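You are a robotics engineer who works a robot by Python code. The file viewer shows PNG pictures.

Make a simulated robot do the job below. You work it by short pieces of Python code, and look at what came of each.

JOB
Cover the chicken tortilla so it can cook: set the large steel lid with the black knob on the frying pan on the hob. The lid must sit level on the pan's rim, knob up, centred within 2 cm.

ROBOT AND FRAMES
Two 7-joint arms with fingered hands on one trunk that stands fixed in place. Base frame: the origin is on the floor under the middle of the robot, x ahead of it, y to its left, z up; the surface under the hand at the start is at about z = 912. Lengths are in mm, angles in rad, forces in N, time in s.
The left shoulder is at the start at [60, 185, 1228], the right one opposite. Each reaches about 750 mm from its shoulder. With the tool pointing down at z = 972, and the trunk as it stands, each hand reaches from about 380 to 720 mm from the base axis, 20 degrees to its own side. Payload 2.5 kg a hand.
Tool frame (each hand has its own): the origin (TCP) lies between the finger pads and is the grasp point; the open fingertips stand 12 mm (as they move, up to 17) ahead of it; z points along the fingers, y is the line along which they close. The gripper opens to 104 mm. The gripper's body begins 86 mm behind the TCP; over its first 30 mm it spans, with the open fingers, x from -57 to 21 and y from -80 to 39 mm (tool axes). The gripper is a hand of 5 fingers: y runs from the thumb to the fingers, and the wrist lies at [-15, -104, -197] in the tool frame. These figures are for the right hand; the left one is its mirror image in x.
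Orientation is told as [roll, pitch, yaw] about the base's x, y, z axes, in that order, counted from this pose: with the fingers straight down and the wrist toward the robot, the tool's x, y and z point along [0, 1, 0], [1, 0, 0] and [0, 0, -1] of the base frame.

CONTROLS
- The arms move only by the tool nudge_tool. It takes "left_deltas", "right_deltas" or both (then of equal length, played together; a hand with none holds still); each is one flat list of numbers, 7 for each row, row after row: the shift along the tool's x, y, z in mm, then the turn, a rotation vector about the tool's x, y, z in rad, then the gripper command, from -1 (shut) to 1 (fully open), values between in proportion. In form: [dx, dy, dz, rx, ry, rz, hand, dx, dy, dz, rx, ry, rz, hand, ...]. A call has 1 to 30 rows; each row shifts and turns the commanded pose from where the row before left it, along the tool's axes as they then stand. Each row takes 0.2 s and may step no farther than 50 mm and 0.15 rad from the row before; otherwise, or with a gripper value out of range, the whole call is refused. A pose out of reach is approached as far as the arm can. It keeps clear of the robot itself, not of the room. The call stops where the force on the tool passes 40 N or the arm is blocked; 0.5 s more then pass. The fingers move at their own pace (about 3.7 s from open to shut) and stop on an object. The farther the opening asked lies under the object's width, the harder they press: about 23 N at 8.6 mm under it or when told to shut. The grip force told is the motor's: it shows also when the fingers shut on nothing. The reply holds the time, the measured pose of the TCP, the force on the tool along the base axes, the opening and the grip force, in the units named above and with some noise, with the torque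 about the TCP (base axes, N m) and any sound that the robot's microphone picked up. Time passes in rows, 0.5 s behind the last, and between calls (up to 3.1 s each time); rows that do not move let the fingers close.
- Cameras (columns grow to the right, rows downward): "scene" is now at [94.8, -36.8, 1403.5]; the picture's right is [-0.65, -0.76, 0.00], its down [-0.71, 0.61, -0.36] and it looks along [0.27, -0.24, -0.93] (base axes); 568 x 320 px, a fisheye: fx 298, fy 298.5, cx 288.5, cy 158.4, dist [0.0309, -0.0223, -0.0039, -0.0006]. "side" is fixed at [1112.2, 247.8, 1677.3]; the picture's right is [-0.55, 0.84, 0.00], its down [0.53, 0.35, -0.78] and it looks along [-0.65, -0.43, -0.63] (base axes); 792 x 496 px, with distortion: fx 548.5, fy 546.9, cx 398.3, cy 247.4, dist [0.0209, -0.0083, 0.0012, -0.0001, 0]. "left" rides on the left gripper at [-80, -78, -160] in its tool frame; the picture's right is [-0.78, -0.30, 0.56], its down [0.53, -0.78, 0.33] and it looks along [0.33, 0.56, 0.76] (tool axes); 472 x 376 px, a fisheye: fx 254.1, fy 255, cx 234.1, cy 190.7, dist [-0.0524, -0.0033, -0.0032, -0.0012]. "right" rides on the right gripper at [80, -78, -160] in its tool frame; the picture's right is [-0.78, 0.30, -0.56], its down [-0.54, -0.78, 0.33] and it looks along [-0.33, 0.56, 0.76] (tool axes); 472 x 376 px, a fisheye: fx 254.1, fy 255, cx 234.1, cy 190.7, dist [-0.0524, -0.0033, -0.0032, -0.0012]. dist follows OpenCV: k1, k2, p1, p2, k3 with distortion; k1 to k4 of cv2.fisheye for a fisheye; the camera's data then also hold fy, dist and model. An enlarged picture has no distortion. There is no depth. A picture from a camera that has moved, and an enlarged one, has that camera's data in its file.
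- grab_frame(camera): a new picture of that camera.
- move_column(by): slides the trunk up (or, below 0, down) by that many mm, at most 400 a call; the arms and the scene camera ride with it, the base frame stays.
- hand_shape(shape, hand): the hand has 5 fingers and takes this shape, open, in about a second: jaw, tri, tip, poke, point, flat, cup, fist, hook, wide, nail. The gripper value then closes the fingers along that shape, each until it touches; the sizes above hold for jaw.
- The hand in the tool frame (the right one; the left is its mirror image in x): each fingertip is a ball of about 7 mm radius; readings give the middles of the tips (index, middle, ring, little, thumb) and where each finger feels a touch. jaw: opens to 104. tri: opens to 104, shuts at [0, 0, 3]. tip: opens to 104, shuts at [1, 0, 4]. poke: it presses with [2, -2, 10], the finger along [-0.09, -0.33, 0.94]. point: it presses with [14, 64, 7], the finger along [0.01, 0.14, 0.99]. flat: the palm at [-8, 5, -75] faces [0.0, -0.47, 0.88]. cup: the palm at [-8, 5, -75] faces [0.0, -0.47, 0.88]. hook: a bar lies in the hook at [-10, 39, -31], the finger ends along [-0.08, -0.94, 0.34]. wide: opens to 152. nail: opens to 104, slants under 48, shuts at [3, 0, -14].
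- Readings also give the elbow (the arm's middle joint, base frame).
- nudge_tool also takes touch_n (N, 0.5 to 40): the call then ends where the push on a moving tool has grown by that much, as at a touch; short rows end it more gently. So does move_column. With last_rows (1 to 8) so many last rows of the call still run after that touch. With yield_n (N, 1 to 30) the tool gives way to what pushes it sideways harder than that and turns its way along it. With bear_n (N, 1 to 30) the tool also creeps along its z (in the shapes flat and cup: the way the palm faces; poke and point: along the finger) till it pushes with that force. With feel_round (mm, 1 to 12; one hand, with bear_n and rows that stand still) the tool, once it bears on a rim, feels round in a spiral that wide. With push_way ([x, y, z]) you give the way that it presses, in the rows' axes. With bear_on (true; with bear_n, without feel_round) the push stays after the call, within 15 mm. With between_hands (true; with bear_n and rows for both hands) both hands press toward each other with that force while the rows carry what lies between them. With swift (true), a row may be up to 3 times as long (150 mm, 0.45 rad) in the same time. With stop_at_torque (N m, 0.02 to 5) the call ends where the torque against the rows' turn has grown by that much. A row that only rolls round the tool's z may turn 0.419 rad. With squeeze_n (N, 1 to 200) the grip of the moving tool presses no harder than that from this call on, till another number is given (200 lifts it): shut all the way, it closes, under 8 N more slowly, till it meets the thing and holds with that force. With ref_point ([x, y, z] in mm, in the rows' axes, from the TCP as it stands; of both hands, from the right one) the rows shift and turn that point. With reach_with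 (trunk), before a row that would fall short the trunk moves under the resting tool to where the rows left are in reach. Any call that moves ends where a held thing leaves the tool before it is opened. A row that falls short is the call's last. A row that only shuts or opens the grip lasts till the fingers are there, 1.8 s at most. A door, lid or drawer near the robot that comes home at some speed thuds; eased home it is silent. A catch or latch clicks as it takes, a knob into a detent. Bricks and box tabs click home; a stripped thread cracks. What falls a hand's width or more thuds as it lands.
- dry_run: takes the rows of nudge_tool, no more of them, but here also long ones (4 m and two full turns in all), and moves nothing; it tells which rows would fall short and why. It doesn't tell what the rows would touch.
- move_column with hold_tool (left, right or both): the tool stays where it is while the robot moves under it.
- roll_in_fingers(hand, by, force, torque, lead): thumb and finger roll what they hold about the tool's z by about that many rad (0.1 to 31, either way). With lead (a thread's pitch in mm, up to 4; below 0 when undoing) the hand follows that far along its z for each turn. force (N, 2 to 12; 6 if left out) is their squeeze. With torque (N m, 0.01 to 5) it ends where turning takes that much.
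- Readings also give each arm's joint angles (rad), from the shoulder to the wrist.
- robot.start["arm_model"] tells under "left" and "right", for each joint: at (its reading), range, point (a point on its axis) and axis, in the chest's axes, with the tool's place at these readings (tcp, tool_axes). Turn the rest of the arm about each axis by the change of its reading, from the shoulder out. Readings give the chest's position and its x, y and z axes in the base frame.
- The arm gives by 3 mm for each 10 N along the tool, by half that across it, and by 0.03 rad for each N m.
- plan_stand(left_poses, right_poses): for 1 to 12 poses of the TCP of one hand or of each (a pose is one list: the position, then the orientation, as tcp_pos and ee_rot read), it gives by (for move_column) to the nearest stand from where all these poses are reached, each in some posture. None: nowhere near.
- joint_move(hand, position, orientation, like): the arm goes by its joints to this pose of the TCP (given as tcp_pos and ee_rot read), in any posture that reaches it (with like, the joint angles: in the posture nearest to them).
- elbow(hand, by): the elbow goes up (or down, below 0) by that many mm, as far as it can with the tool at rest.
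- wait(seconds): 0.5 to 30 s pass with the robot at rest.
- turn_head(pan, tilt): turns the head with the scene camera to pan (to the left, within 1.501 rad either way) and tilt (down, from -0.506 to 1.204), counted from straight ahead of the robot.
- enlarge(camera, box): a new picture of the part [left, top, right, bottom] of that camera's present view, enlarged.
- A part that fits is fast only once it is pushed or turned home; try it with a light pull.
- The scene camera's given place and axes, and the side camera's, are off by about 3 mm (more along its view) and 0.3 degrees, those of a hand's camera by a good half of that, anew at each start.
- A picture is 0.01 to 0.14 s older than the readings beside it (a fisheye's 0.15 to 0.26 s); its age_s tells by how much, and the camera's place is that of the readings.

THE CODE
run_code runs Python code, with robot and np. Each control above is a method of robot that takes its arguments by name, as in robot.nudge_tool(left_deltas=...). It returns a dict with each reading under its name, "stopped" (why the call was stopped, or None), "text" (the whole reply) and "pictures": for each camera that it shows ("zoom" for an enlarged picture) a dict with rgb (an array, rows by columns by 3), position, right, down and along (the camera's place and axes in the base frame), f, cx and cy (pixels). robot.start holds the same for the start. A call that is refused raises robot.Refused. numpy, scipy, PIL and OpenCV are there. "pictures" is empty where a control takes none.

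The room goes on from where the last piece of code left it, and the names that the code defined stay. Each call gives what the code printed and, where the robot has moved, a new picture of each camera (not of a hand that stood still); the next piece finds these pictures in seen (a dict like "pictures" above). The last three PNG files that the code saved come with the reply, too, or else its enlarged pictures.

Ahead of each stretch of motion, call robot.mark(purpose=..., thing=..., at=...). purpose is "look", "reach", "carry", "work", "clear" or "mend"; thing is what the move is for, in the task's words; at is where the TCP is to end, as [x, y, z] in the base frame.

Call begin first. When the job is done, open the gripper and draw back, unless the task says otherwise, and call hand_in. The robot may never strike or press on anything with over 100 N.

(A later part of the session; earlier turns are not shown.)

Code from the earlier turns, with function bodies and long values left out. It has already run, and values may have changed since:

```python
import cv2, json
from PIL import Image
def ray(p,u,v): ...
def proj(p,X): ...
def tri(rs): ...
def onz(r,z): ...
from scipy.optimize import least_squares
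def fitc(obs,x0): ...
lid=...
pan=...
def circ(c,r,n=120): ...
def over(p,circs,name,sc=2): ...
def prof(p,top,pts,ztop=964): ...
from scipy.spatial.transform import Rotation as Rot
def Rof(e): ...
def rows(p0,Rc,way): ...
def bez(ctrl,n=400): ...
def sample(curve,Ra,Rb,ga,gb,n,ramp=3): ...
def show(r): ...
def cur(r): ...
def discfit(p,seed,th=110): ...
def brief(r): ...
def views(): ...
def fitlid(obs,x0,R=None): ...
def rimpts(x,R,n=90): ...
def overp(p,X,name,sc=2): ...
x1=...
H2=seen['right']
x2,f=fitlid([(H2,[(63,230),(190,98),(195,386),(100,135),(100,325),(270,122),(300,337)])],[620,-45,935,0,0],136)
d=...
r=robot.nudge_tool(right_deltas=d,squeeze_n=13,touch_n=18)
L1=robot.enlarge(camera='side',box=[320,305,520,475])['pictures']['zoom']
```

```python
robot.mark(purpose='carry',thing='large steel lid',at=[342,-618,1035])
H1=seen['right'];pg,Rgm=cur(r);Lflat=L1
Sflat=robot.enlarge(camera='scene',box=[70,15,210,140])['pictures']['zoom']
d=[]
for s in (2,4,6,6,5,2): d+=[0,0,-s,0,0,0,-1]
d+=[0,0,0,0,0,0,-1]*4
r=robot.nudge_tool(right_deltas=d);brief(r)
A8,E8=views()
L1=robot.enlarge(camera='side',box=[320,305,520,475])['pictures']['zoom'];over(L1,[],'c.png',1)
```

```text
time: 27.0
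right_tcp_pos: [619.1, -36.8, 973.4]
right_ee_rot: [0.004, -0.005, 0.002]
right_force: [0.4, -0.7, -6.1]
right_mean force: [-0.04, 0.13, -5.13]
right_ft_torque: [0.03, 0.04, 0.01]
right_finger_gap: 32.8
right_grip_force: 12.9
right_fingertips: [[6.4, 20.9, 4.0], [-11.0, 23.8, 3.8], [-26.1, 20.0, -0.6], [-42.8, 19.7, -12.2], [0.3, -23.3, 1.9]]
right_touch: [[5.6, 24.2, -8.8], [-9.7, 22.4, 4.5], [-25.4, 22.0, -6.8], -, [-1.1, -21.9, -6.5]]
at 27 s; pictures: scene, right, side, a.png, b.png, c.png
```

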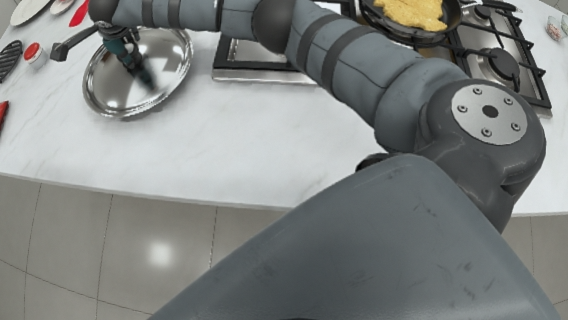

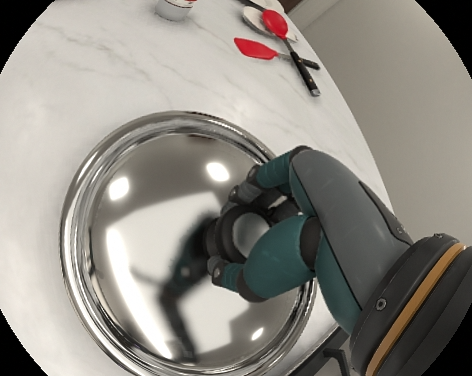

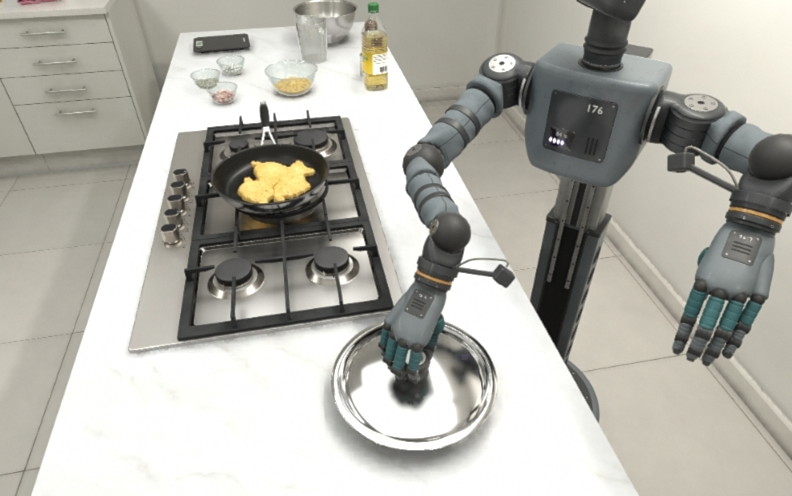

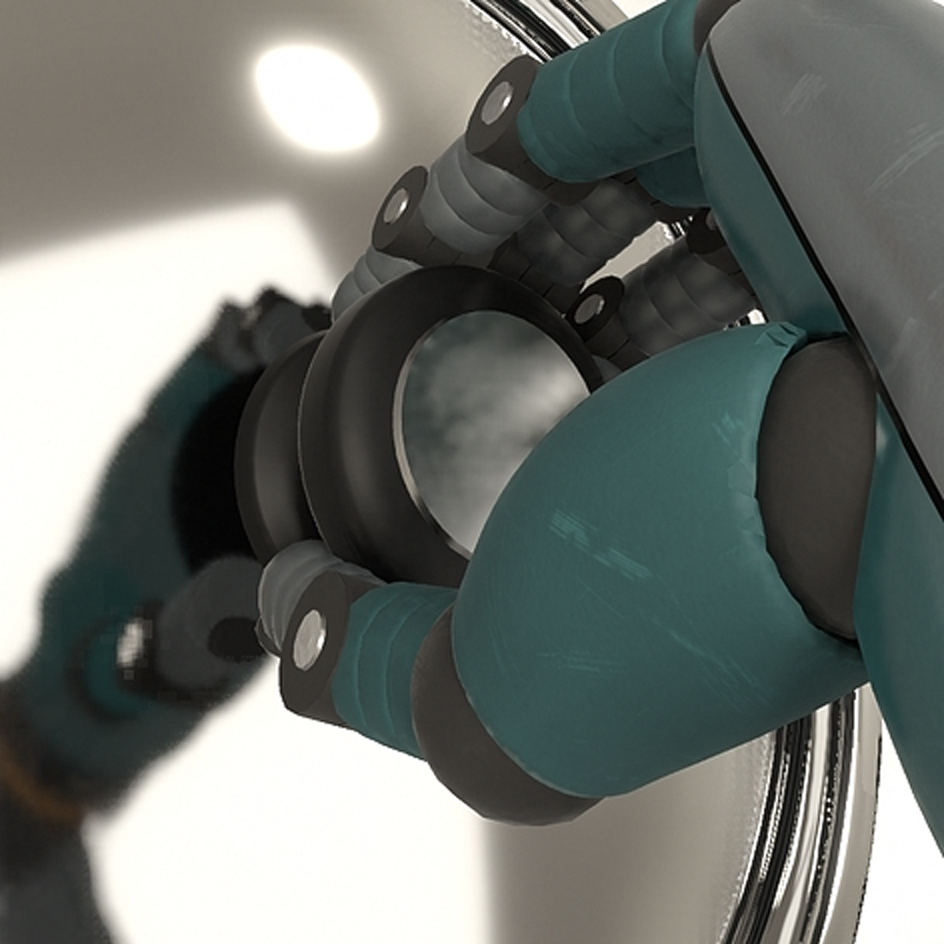

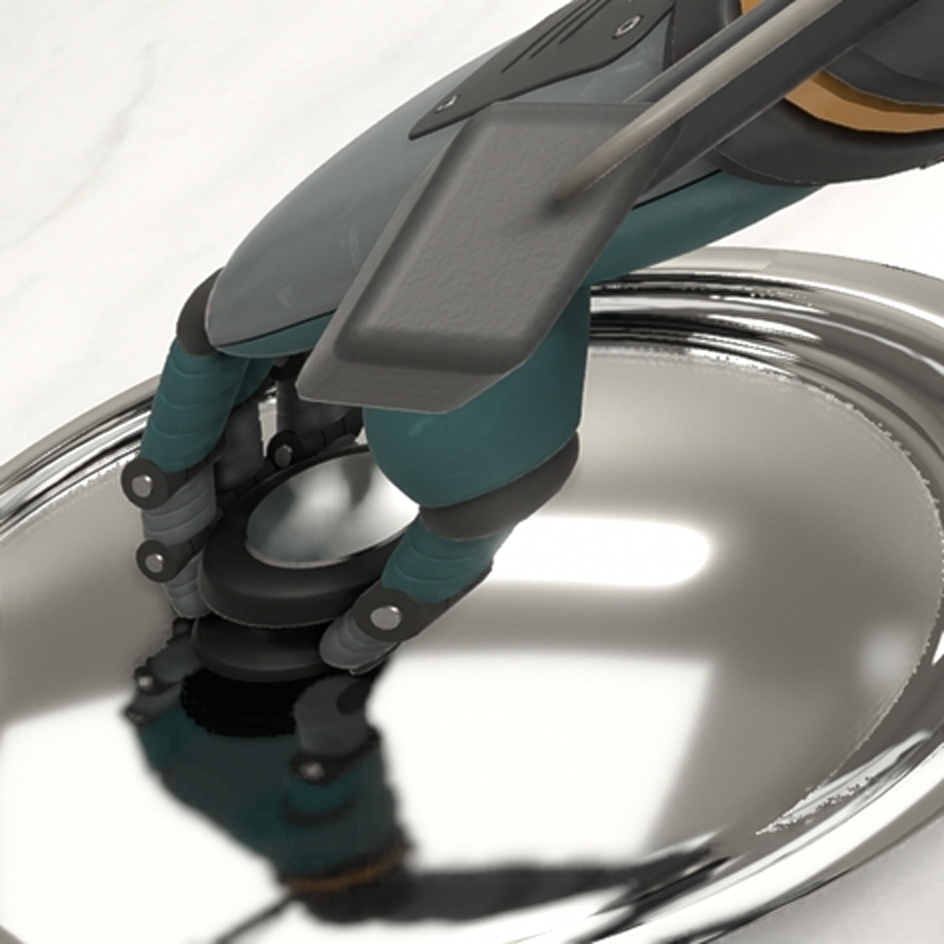

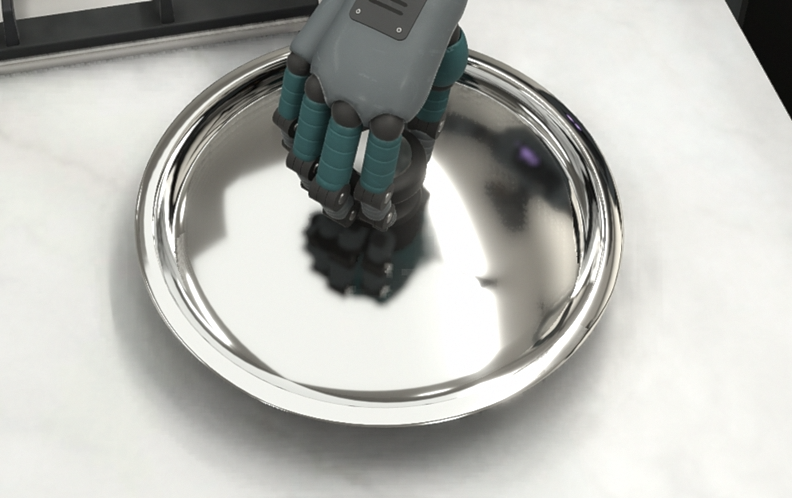

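```python
H2=seen['right']
p0,Rs=cur(r)
Rp=Rot.from_euler('z',-0.6).as_matrix()@Rs
off=np.array([-6,3,0.])
T=np.array([343.5,-621,1068.])-Rp@off
robot.mark(purpose='carry',thing='large steel lid',at=[float(T[0]),float(T[1]),1035])
cv=bez([p0,p0+[0,0,110],[615,-120,1100],[520,-400,1100],T+[0,0,45],T])
way=sample(cv,Rs,Rp,-1,-1,30,ramp=6)
d=rows(p0,Rs,way)
print(np.array([w[0] for w in way]).round().tolist());print(np.linalg.norm(np.reshape(d,(-1,7))[:,:3],axis=1).round())
t=robot.dry_run(right_deltas=d)['text'];print(t)
if t.startswith('every'):
    r=robot.nudge_tool(right_deltas=d);show(r)
    M1=robot.enlarge(camera='side',box=[190,90,350,240])['pictures']['zoom']
    M2=robot.enlarge(camera='scene',box=[340,0,490,60])['pictures']['zoom']
    over(M1,[],'a.png');over(M2,[],'b.png')
```

```text
[[619.0, -37.0, 978.0], [619.0, -37.0, 986.0], [619.0, -39.0, 999.0], [618.0, -44.0, 1015.0], [616.0, -55.0, 1033.0], [612.0, -73.0, 1050.0], [605.0, -98.0, 1063.0], [597.0, -125.0, 1072.0], [588.0, -153.0, 1079.0], [578.0, -180.0, 1084.0], [568.0, -208.0, 1088.0], [557.0, -235.0, 1091.0], [545.0, -262.0, 1093.0], [533.0, -289.0, 1095.0], [521.0, -316.0, 1096.0], [508.0, -343.0, 1097.0], [495.0, -369.0, 1098.0], [481.0, -396.0, 1099.0], [467.0, -422.0, 1099.0], [453.0, -448.0, 1099.0], [438.0, -473.0, 1098.0], [423.0, -499.0, 1097.0], [407.0, -524.0, 1096.0], [391.0, -549.0, 1094.0], [377.0, -570.0, 1091.0], [365.0, -587.0, 1088.0], [356.0, -600.0, 1083.0], [349.0, -609.0, 1078.0], [345.0, -614.0, 1072.0], [344.0, -614.0, 1068.0]]
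[ 4.  8. 13. 17. 21. 25. 30. 30. 30. 30. 30. 30. 30. 30. 30. 30. 30. 30.
 30. 30. 30. 30. 30. 30. 25. 21. 17. 13.  8.  4.]
every row is in reach
right fingertips at the last pose, as now bent (base frame): [[365.0, -623.0, 1064.0], [356.0, -638.0, 1064.0], [344.0, -649.0, 1068.0], [335.0, -663.0, 1080.0], [324.0, -603.0, 1066.0]]
time: 34.1
right_tcp_pos: [343.1, -616.7, 1067.1]
right_ee_rot: [0.004, -0.004, -0.597]
right_force: [0.0, 0.8, -5.1]
right_ft_torque: [0.05, 0.0, 0.0]
right_finger_gap: 31.5
right_grip_force: 13.4
right_shape: jaw
right_fingertips: [[6.4, 20.9, 4.0], [-9.7, 23.2, 4.1], [-27.3, 20.2, 1.2], [-42.8, 19.7, -12.2], [1.0, -23.1, 3.2]]
right_touch: [[4.7, 25.5, -7.6], [-8.3, 22.4, 3.7], [-25.7, 21.9, -7.3], -, [0.4, -22.3, -6.6]]
right_joint angles: [0.958, 1.857, -1.038, 1.408, 1.597, -0.899, 0.246]
right_elbow: [15.5, -450.2, 1270.2]
right joints allow a turn about the tool's z of: [2.094, -0.873]
trunk travel left (down, up): [-783.0, 67.0]
chest position: [3.2, -1.4, 1228.5]
chest axes: [[1.0, 0.0, -0.0029], [0.0, 1.0, 0.0017], [0.0029, -0.0017, 1.0]]
head pan, tilt: [-0.712, 1.201]
at 34 s; pictures: scene, right, side, a.png, b.png
```

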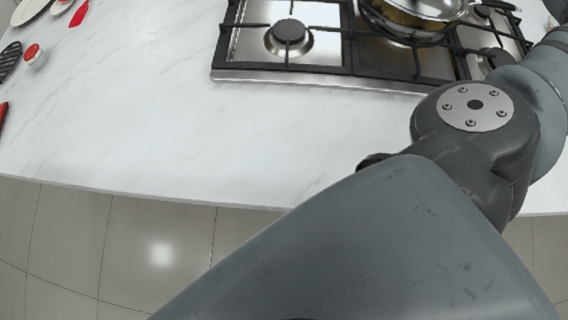

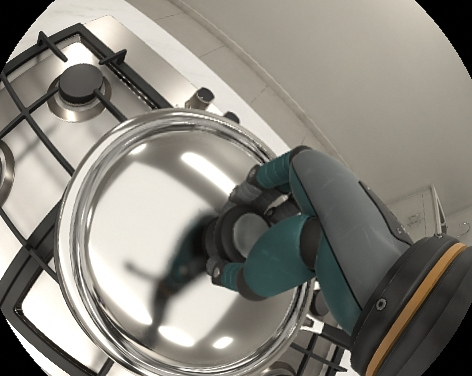

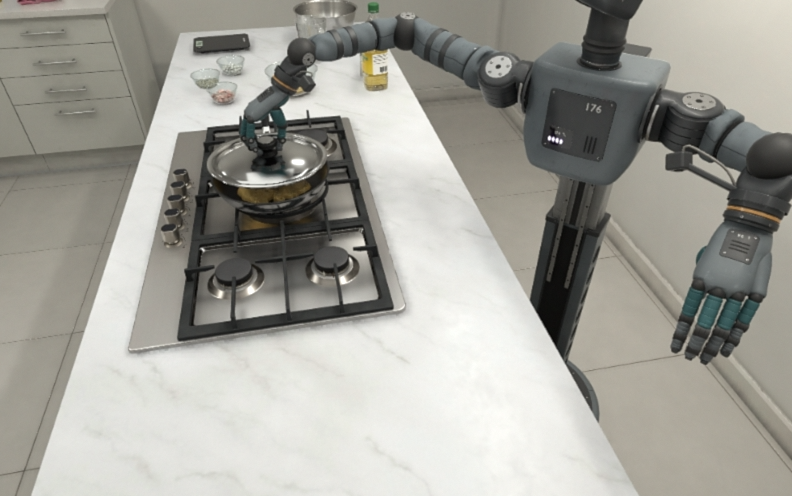

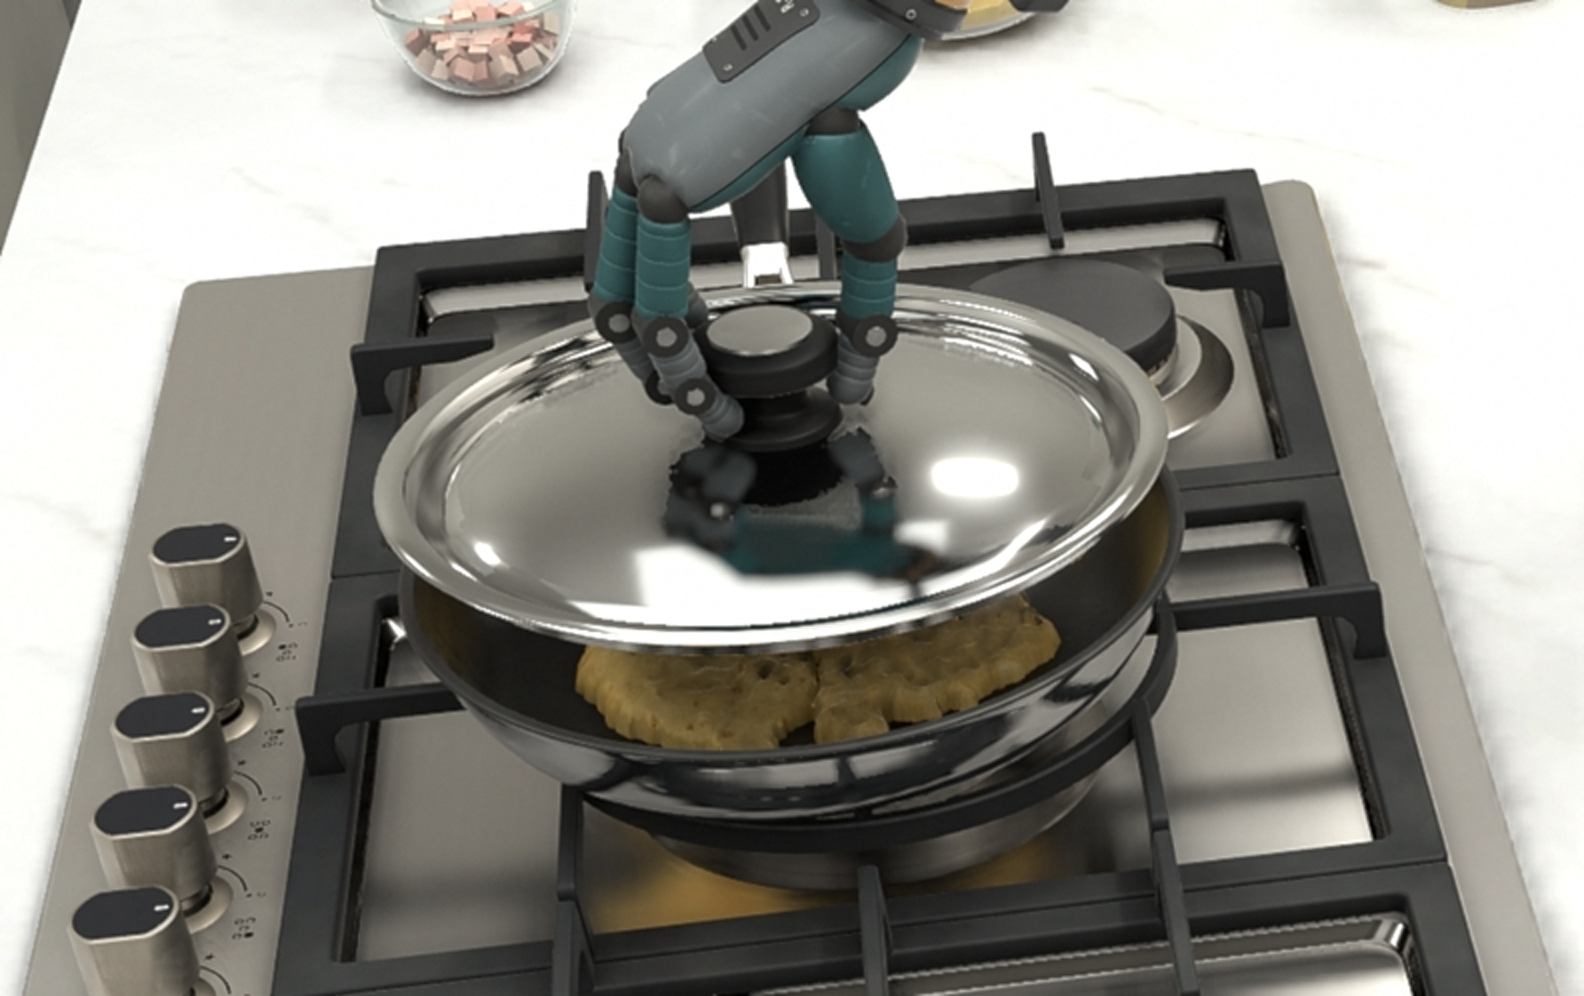

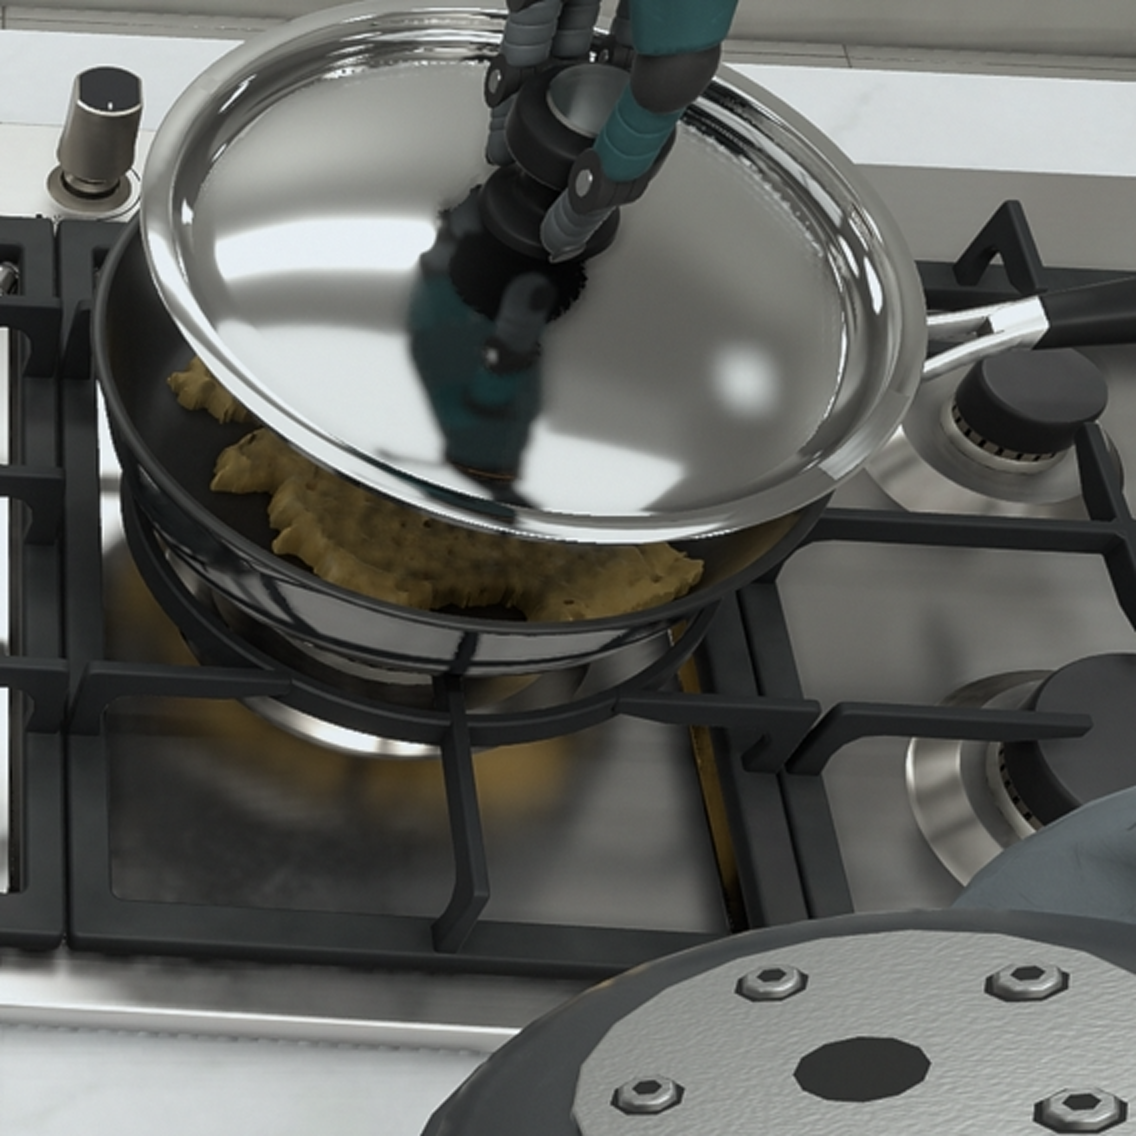

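```python
h=lambda L:[((a+.5)/2-.5,(b+.5)/2-.5) for a,b in L]
l1=h([(373,500),(1169,432),(700,648),(800,281),(420,410),(500,355),(580,321),(970,290),(1080,326),(1145,374),(1140,505),(1050,574),(900,628),(560,635),(450,595),(392,547)])
l2=h([(139,215),(927,335),(620,545),(170,112),(240,45),(330,8),(740,72),(830,140),(900,230),(900,430),(830,492),(740,530),(480,529),(350,480),(240,404),(165,305)])
p2=h([(90,325),(540,631),(110,250),(110,412),(190,508),(300,579),(420,620),(660,622),(760,579),(815,525)])
p1_=h([(399,590),(1185,515),(730,761),(430,665),(510,720),(620,753),(880,744),(1000,708),(1100,650),(1165,580)])+[(420,179),(262,217),(545,201)]
for R in (135,136,137):
  for nm,ob in (('side',[(M1,l1)]),('scene',[(M2,l2)])):
    x,f=fitlid(ob,[343,-620,1040,0,0],R);print(R,nm,x.round(3),f.std().round(2))
xl,f=fitlid([(M1,l1),(M2,l2)],[343,-620,1040,0,0,136]);print('lid',xl.round(3),f.round(1))
xq,f=fitlid([(M1,p1_),(M2,p2),pan[2]],[343,-620,1005,0,0,136]);print('pan',xq.round(3),f.round(1))
np.set_printoptions(suppress=True)
a=fitlid([(M1,l1)],[343,-620,1040,0,0],136)[0];b=fitlid([(M2,l2)],[343,-620,1040,0,0],136)[0]
c=fitlid([(M1,p1_)],[343,-620,1005,0,0],136)[0];e=fitlid([(M2,p2),pan[2]],[343,-620,1005,0,0],136)[0]
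print(a.round(3),b.round(3),c.round(3),e.round(3))
un=lambda o,X:(o,(X-o)/np.linalg.norm(X-o))
Lc=tri([un(M1['position'],a[:3]),un(M2['position'],b[:3])]);Pc=tri([un(M1['position'],c[:3]),un(M2['position'],e[:3])]);print(Lc,Pc)
H3=seen['right']
Image.fromarray(cv2.resize(np.dstack([H1['rgb'][...,1],H3['rgb'][...,1],H3['rgb'][...,1]]),None,fx=3,fy=3,interpolation=cv2.INTER_CUBIC)).save('a.png')
```

```text
135 side [ 3.459750e+02 -6.157080e+02  1.043388e+03 -3.200000e-02 -1.000000e-02] 0.51
135 scene [ 3.401210e+02 -6.207410e+02  1.038708e+03 -4.000000e-02 -8.000000e-03] 0.36
136 side [ 3.402960e+02 -6.221080e+02  1.038689e+03 -3.200000e-02 -1.000000e-02] 0.51
136 scene [ 3.419280e+02 -6.250520e+02  1.036003e+03 -4.000000e-02 -8.000000e-03] 0.36
137 side [ 3.34616e+02 -6.28508e+02  1.03399e+03 -3.20000e-02 -1.00000e-02] 0.52
137 scene [ 3.437340e+02 -6.293640e+02  1.033298e+03 -4.000000e-02 -8.000000e-03] 0.36
lid [ 3.403140e+02 -6.217080e+02  1.038583e+03 -3.300000e-02 -9.000000e-03
  1.358360e+02] [ 1.5 -0.3 -0.9  1.   0.3  0.1  0.7  1.9  0.2 -0.2 -0.3 -0.1  0.2  0.1
 -0.   0.6 -0.1 -1.5  0.3 -0.6  0.1  0.2 -0.7 -2.  -2.1  0.  -0.4 -0.
  1.   0.6  0.1 -0.7]
pan [ 3.429170e+02 -6.156860e+02  1.003633e+03 -1.000000e-03 -4.000000e-03
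  1.364810e+02] [ 2.2 -0.8 -0.1  0.3 -0.7 -0.  -0.8 -1.  -2.6 -2.5  1.6  5.4  0.2  1.3
 -0.9  0.5  1.6 -0.1 -0.1  0.2  1.3  0.8 -0.7  0.2 -1.   0.8 -2.4  3.5
 -0.5 -1.2 -3.   2.9]
[ 340.296 -622.108 1038.689   -0.032   -0.01 ] [ 341.928 -625.052 1036.003   -0.04    -0.008] [ 346.251 -614.534 1006.689   -0.001    0.004] [ 342.428 -613.239 1003.999    0.001   -0.007]
(array([ 340.44417913, -621.76903304, 1038.48970246]), [np.float64(0.362482759167935), np.float64(0.36248275916820694)]) (array([ 343.55882454, -616.84135097, 1003.16053786]), [np.float64(1.3714286667859936), np.float64(1.371428666786101)])
at 34 s; pictures: a.png
```

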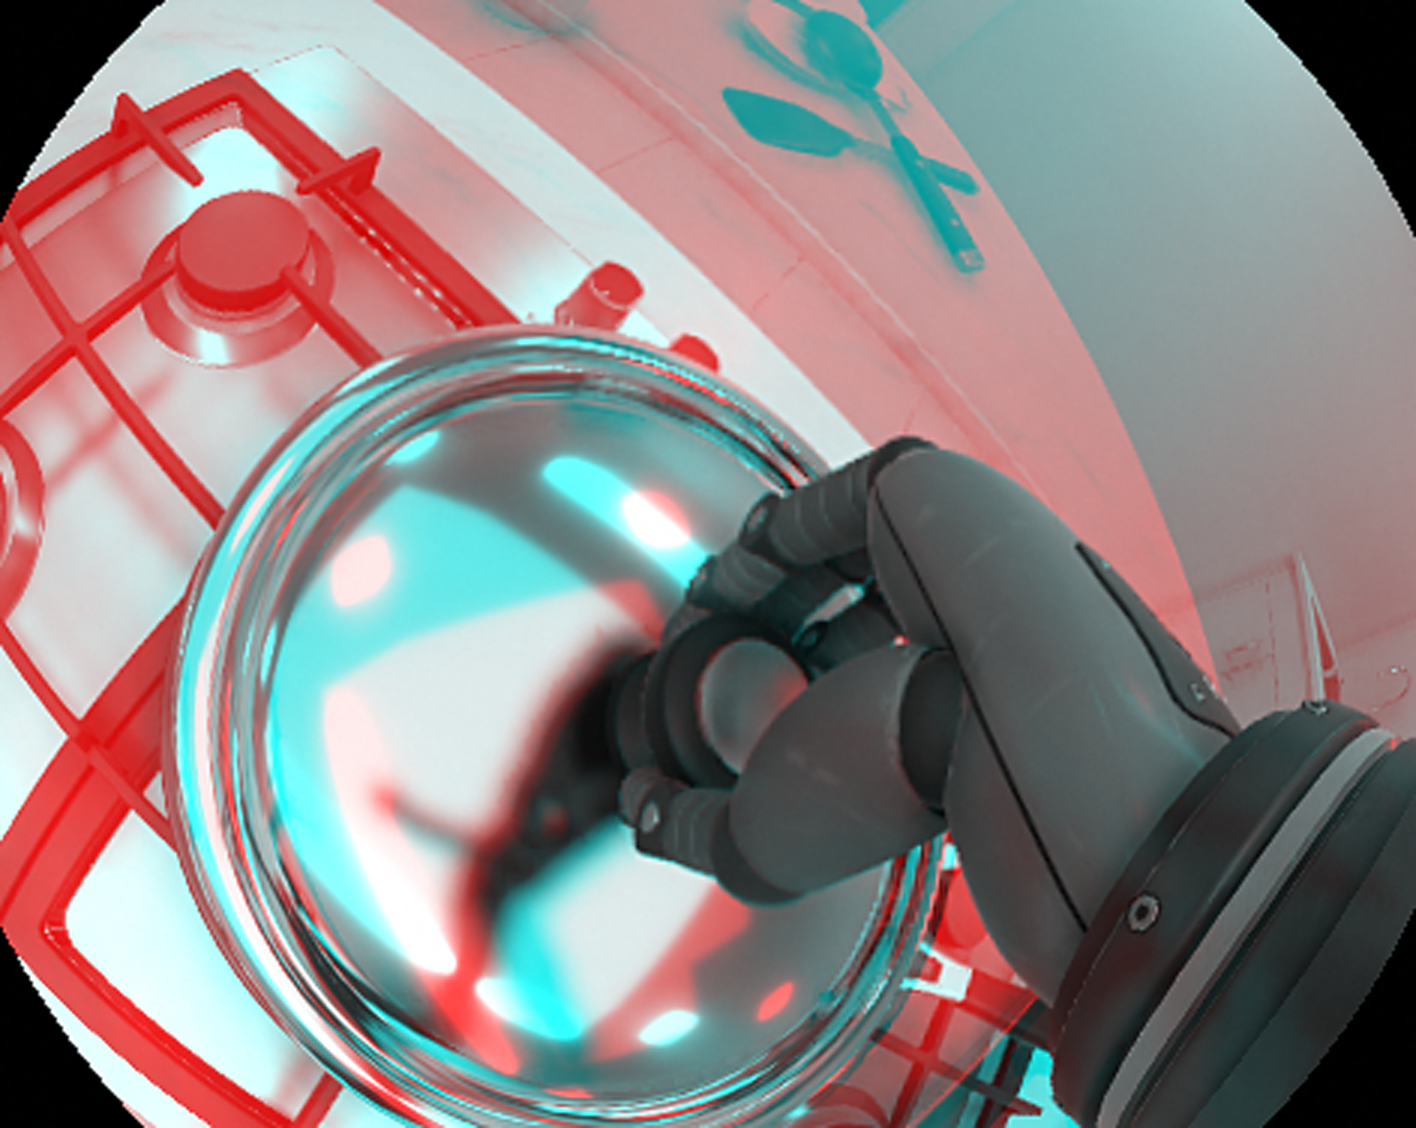

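```python
p0,Rs=cur(r)
Rc=Rot.from_rotvec([-0.008,0.035,0]).as_matrix()
lc=np.array([340.4,-621.8,1038.5]);pc=np.array([343.3,-616.6,1003.4])
R2=Rc@Rs;rel=Rc@(p0-lc)
T1=pc+[0,0,13]+rel
robot.mark(purpose='carry',thing='large steel lid',at=(pc+[0,0,1]+rel).tolist())
way=sample(bez([p0,T1+[0,0,10],T1]),Rs,R2,-1,-1,6,ramp=1)
way+=[(T1-[0,0,s],R2,-1) for s in (2.5,5,7,8.5,10,11.5,13,14.5,16,17.5)]
r=robot.nudge_tool(right_deltas=rows(p0,Rs,way),touch_n=4.5);brief(r)
M1=robot.enlarge(camera='side',box=[190,90,350,240])['pictures']['zoom']
M2=robot.enlarge(camera='scene',box=[340,0,490,60])['pictures']['zoom']
over(M1,[],'a.png');over(M2,[],'b.png')
```

```text
time: 37.6
right_tcp_pos: [346.7, -611.6, 1034.2]
right_ee_rot: [-0.025, 0.019, -0.598]
right_force: [0.5, -0.2, -2.7]
right_ft_torque: [-0.02, -0.05, -0.05]
right_finger_gap: 31.6
right_grip_force: 12.9
right_fingertips: [[6.4, 20.9, 4.0], [-9.7, 23.2, 4.1], [-27.3, 20.2, 1.2], [-42.8, 19.7, -12.2], [1.0, -23.1, 3.2]]
right_touch: [[5.2, 23.7, -8.1], [-8.9, 22.0, 6.1], [-26.5, 22.1, -7.2], -, [-0.9, -21.9, -6.5]]
stopped in row 15 (right hand): the force on the tool changed by as much as was asked; the commanded pose now lies on the row's line, as far along as the tool got
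at 38 s; pictures: scene, right, side, a.png, b.png
```

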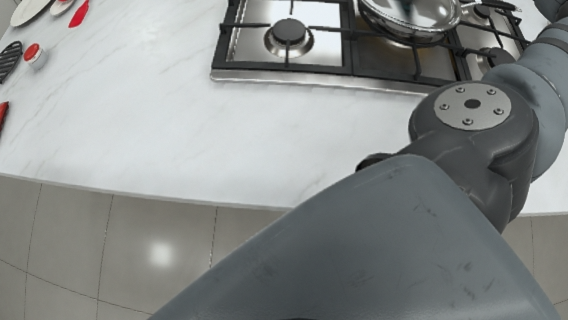

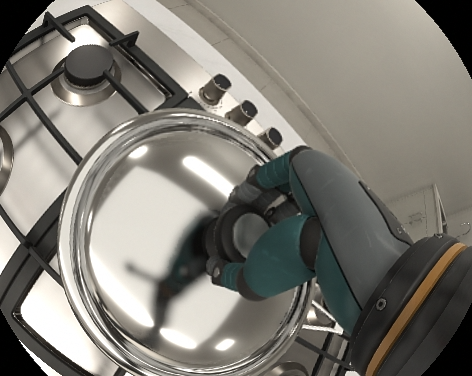

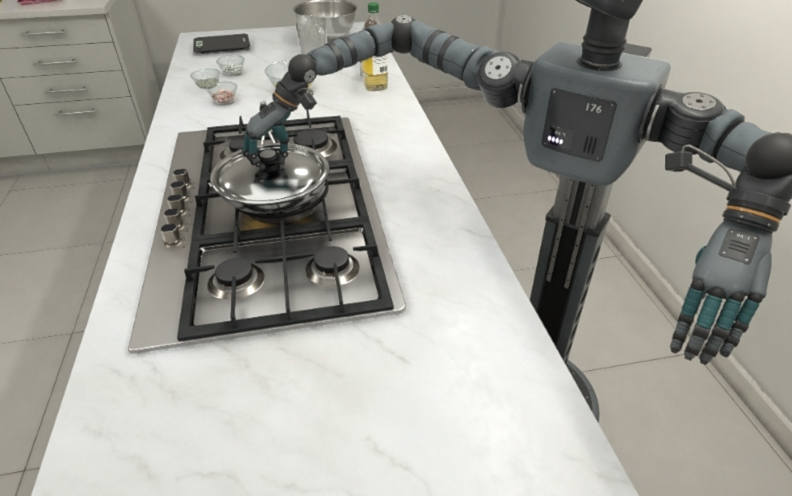

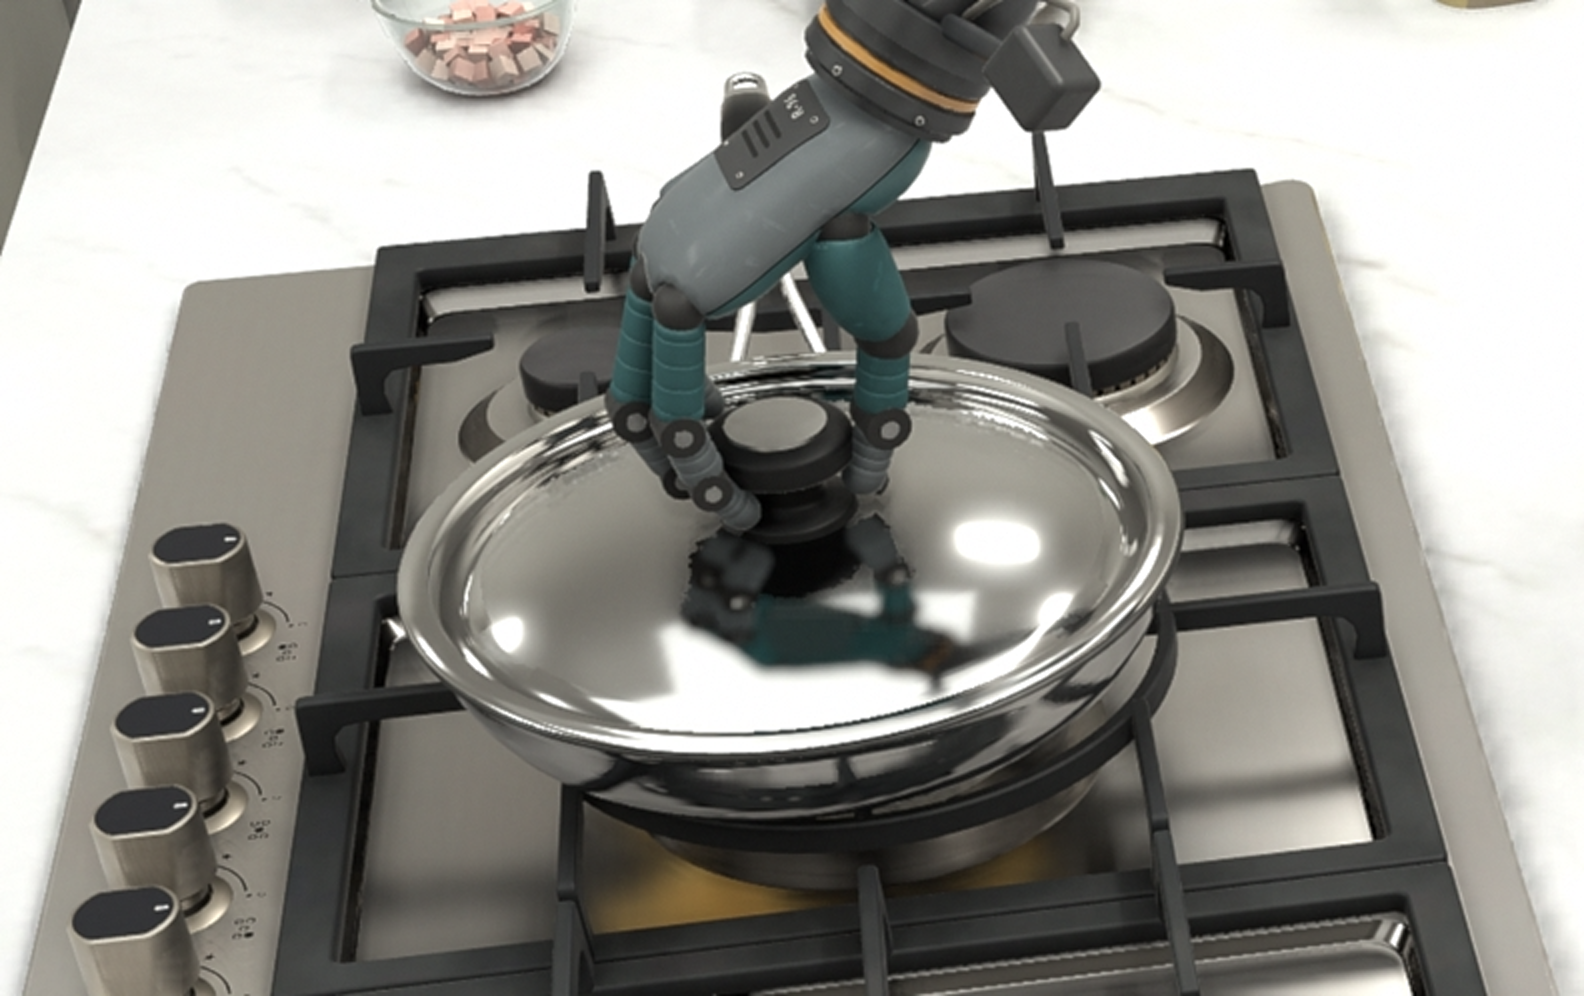

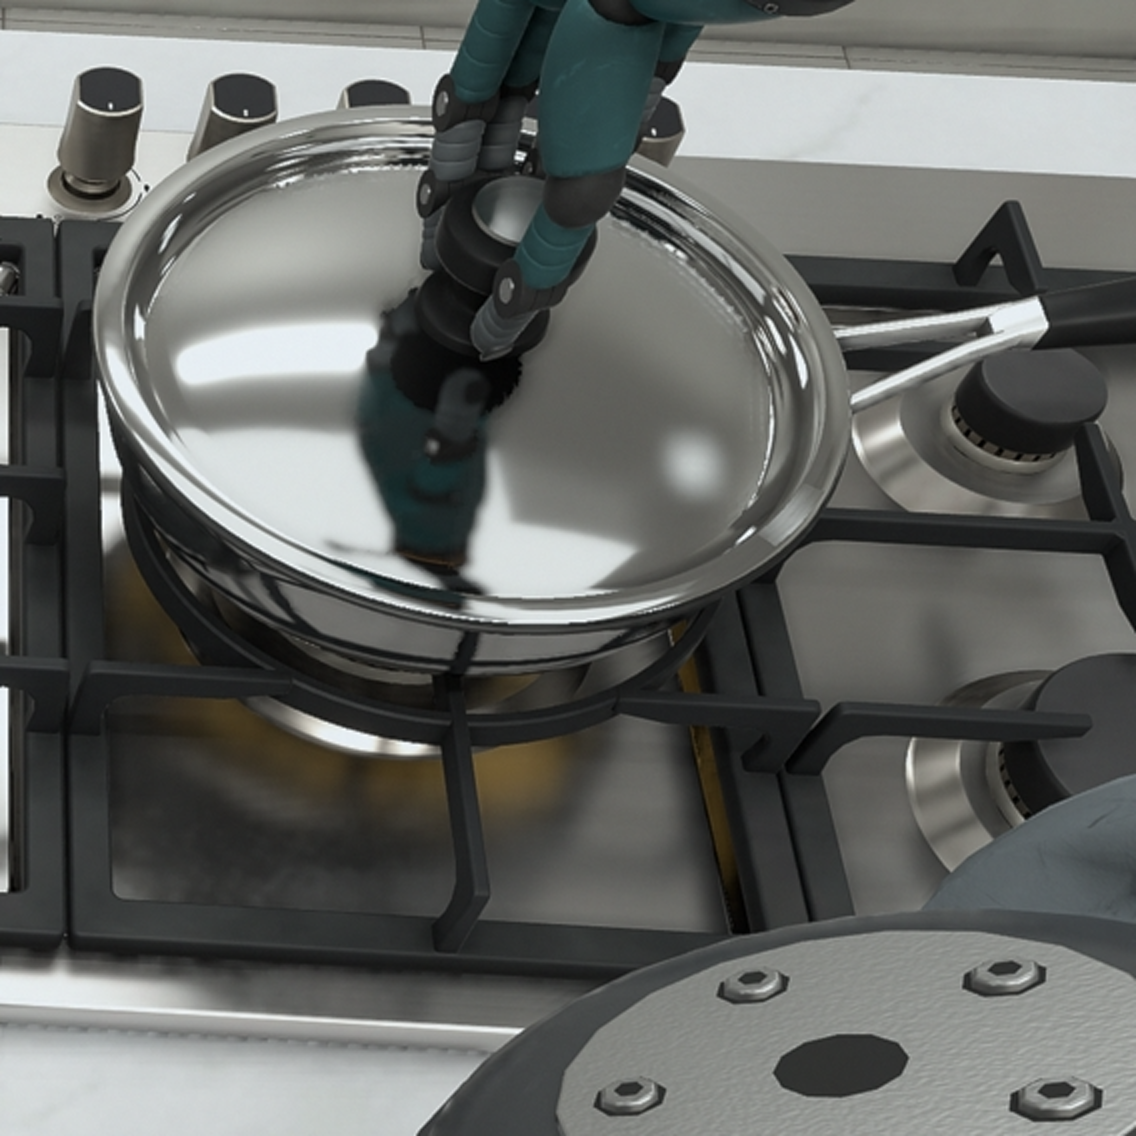

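```python
Tend=np.array([300,-520,1170.])
robot.mark(purpose='clear',thing='large steel lid',at=Tend.tolist())
r=robot.nudge_tool(right_deltas=[0,0,0,0,0,0,0.55]);brief(r)
if r['right_finger_gap']>70 and 'right_touch' not in r['text']:
    p0,Rs=cur(r)
    way=sample(bez([p0,p0+[0,0,70],p0+[0,0,130],Tend]),Rs,Rs,0.55,1,10,ramp=3)
    r=robot.nudge_tool(right_deltas=rows(p0,Rs,way));brief(r)
M1=robot.enlarge(camera='side',box=[190,90,350,240])['pictures']['zoom']
M2=robot.enlarge(camera='scene',box=[340,0,490,60])['pictures']['zoom']
over(M1,[],'a.png');over(M2,[],'b.png')
```

```text
time: 39.1
right_tcp_pos: [346.7, -610.5, 1035.3]
right_ee_rot: [-0.025, 0.019, -0.598]
right_force: [-0.8, 0.6, -0.6]
right_mean force: [0.26, -0.06, -0.66]
right_ft_torque: [-0.03, -0.02, 0.01]
right_finger_gap: 79.8
right_grip_force: 0.0
right_fingertips: [[6.2, 46.9, 4.0], [-11.5, 46.9, 4.3], [-27.0, 48.3, 0.0], [-42.7, 48.2, -15.0], [0.0, -48.2, 3.2]]
time: 41.6
right_tcp_pos: [300.1, -519.9, 1169.7]
right_ee_rot: [-0.025, 0.019, -0.598]
right_force: [-1.0, 0.5, 0.7]
right_ft_torque: [0.0, 0.0, -0.03]
right_finger_gap: 101.2
right_grip_force: 0.2
right_fingertips: [[7.0, 57.9, 2.5], [-11.1, 58.2, 4.0], [-25.8, 61.0, 0.6], [-42.1, 54.4, -17.2], [0.4, -59.1, 1.0]]
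at 42 s; pictures: scene, right, side, a.png, b.png
```

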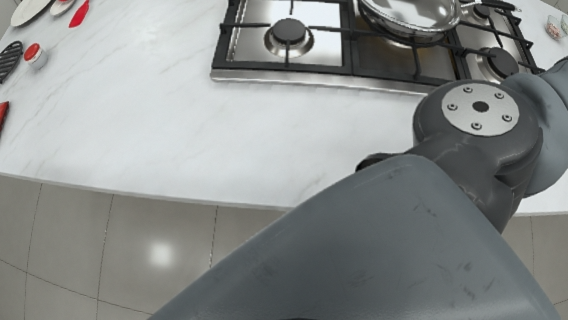

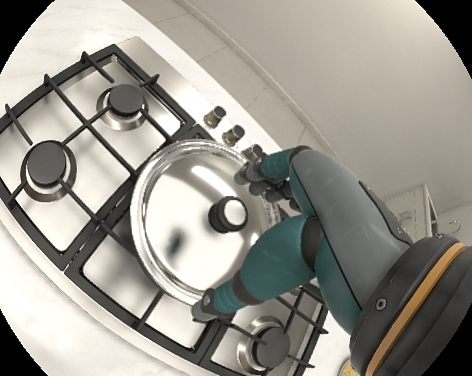

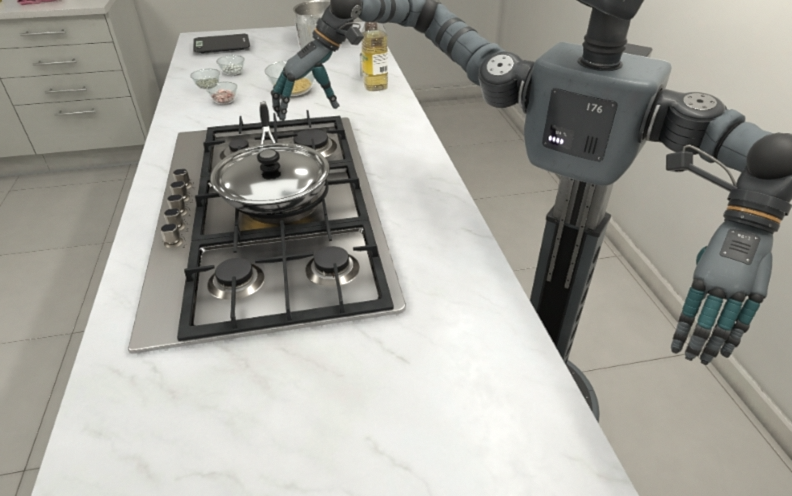

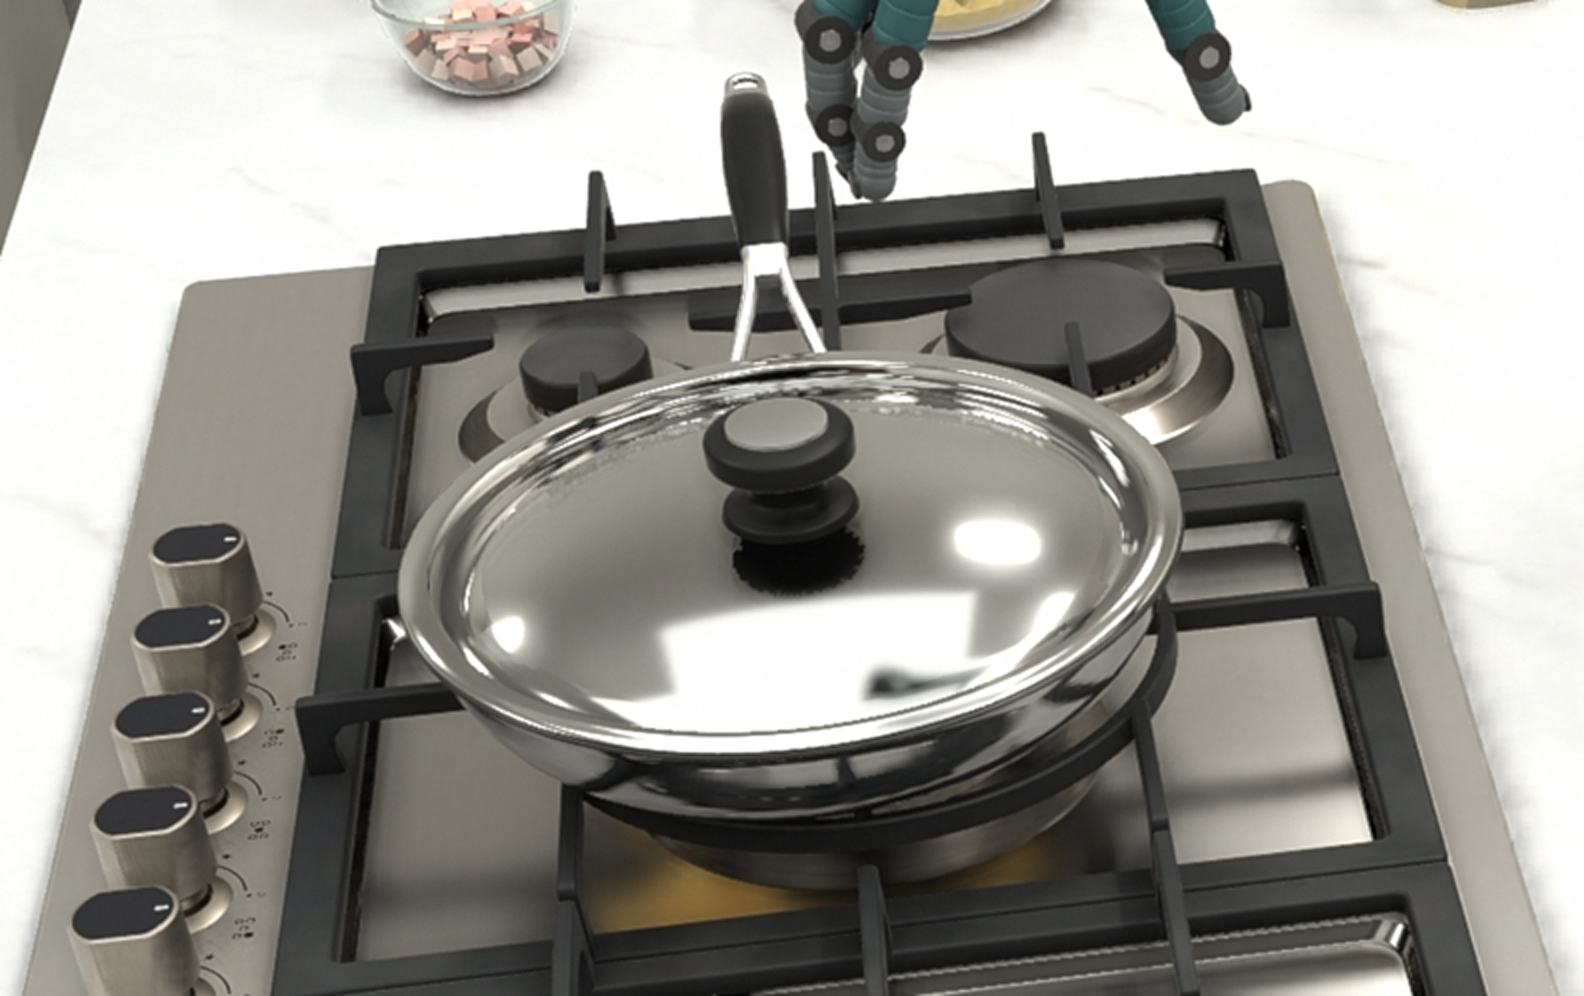

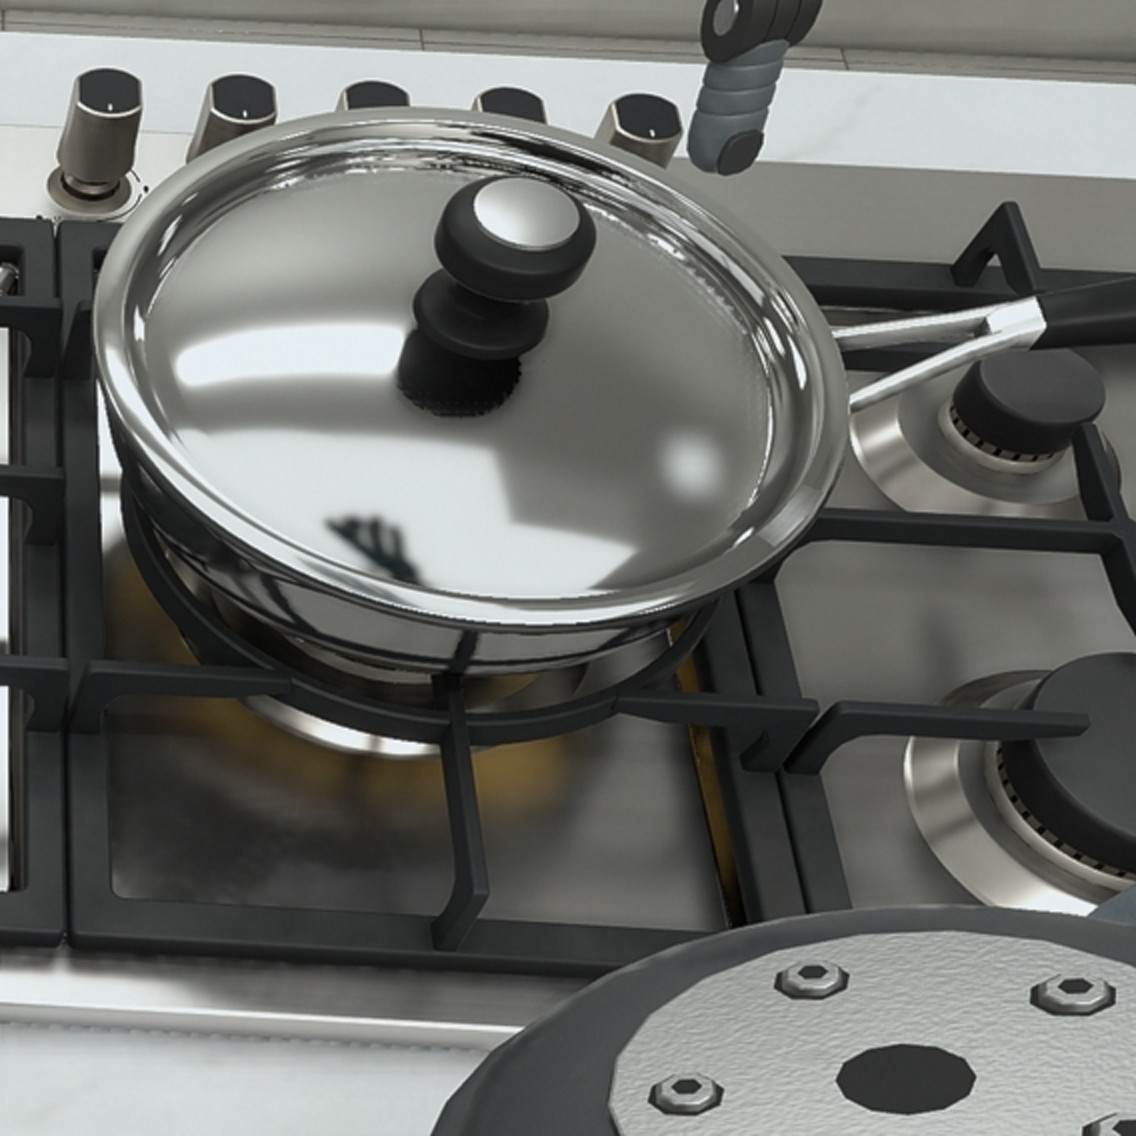

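```python
k=tri([ray(M1,*h([(775,423)])[0]),ray(M2,*h([(527,211)])[0])]);print('knob',k,'off pan',np.hypot(*(k[0]-pc)[:2]))
l1=h([(397,590),(1184,515),(730,754),(840,351),(470,465),(620,388),(1000,366),(1120,421),(1100,645),(900,735),(560,731),(440,670)])
l2=h([(92,320),(848,405),(540,625),(400,106),(150,192),(270,124),(620,150),(770,248),(810,525),(690,603),(350,593),(190,504)])
print(fitlid([(M1,l1),(M2,l2)],[343,-620,1005,0,0,136])[0].round(3),pc)
```

```text
knob (array([ 344.44050865, -616.83715509, 1051.26727773]), [np.float64(1.265206757341634), np.float64(1.2652067573410888)]) off pan 1.1649045052028757
[ 343.193 -615.592 1006.402    0.001    0.002  135.921] [ 343.3 -616.6 1003.4]
at 42 s; pictures: none, as the robot has not moved
```

Request:
hand_in()

```text
Handed in.
```

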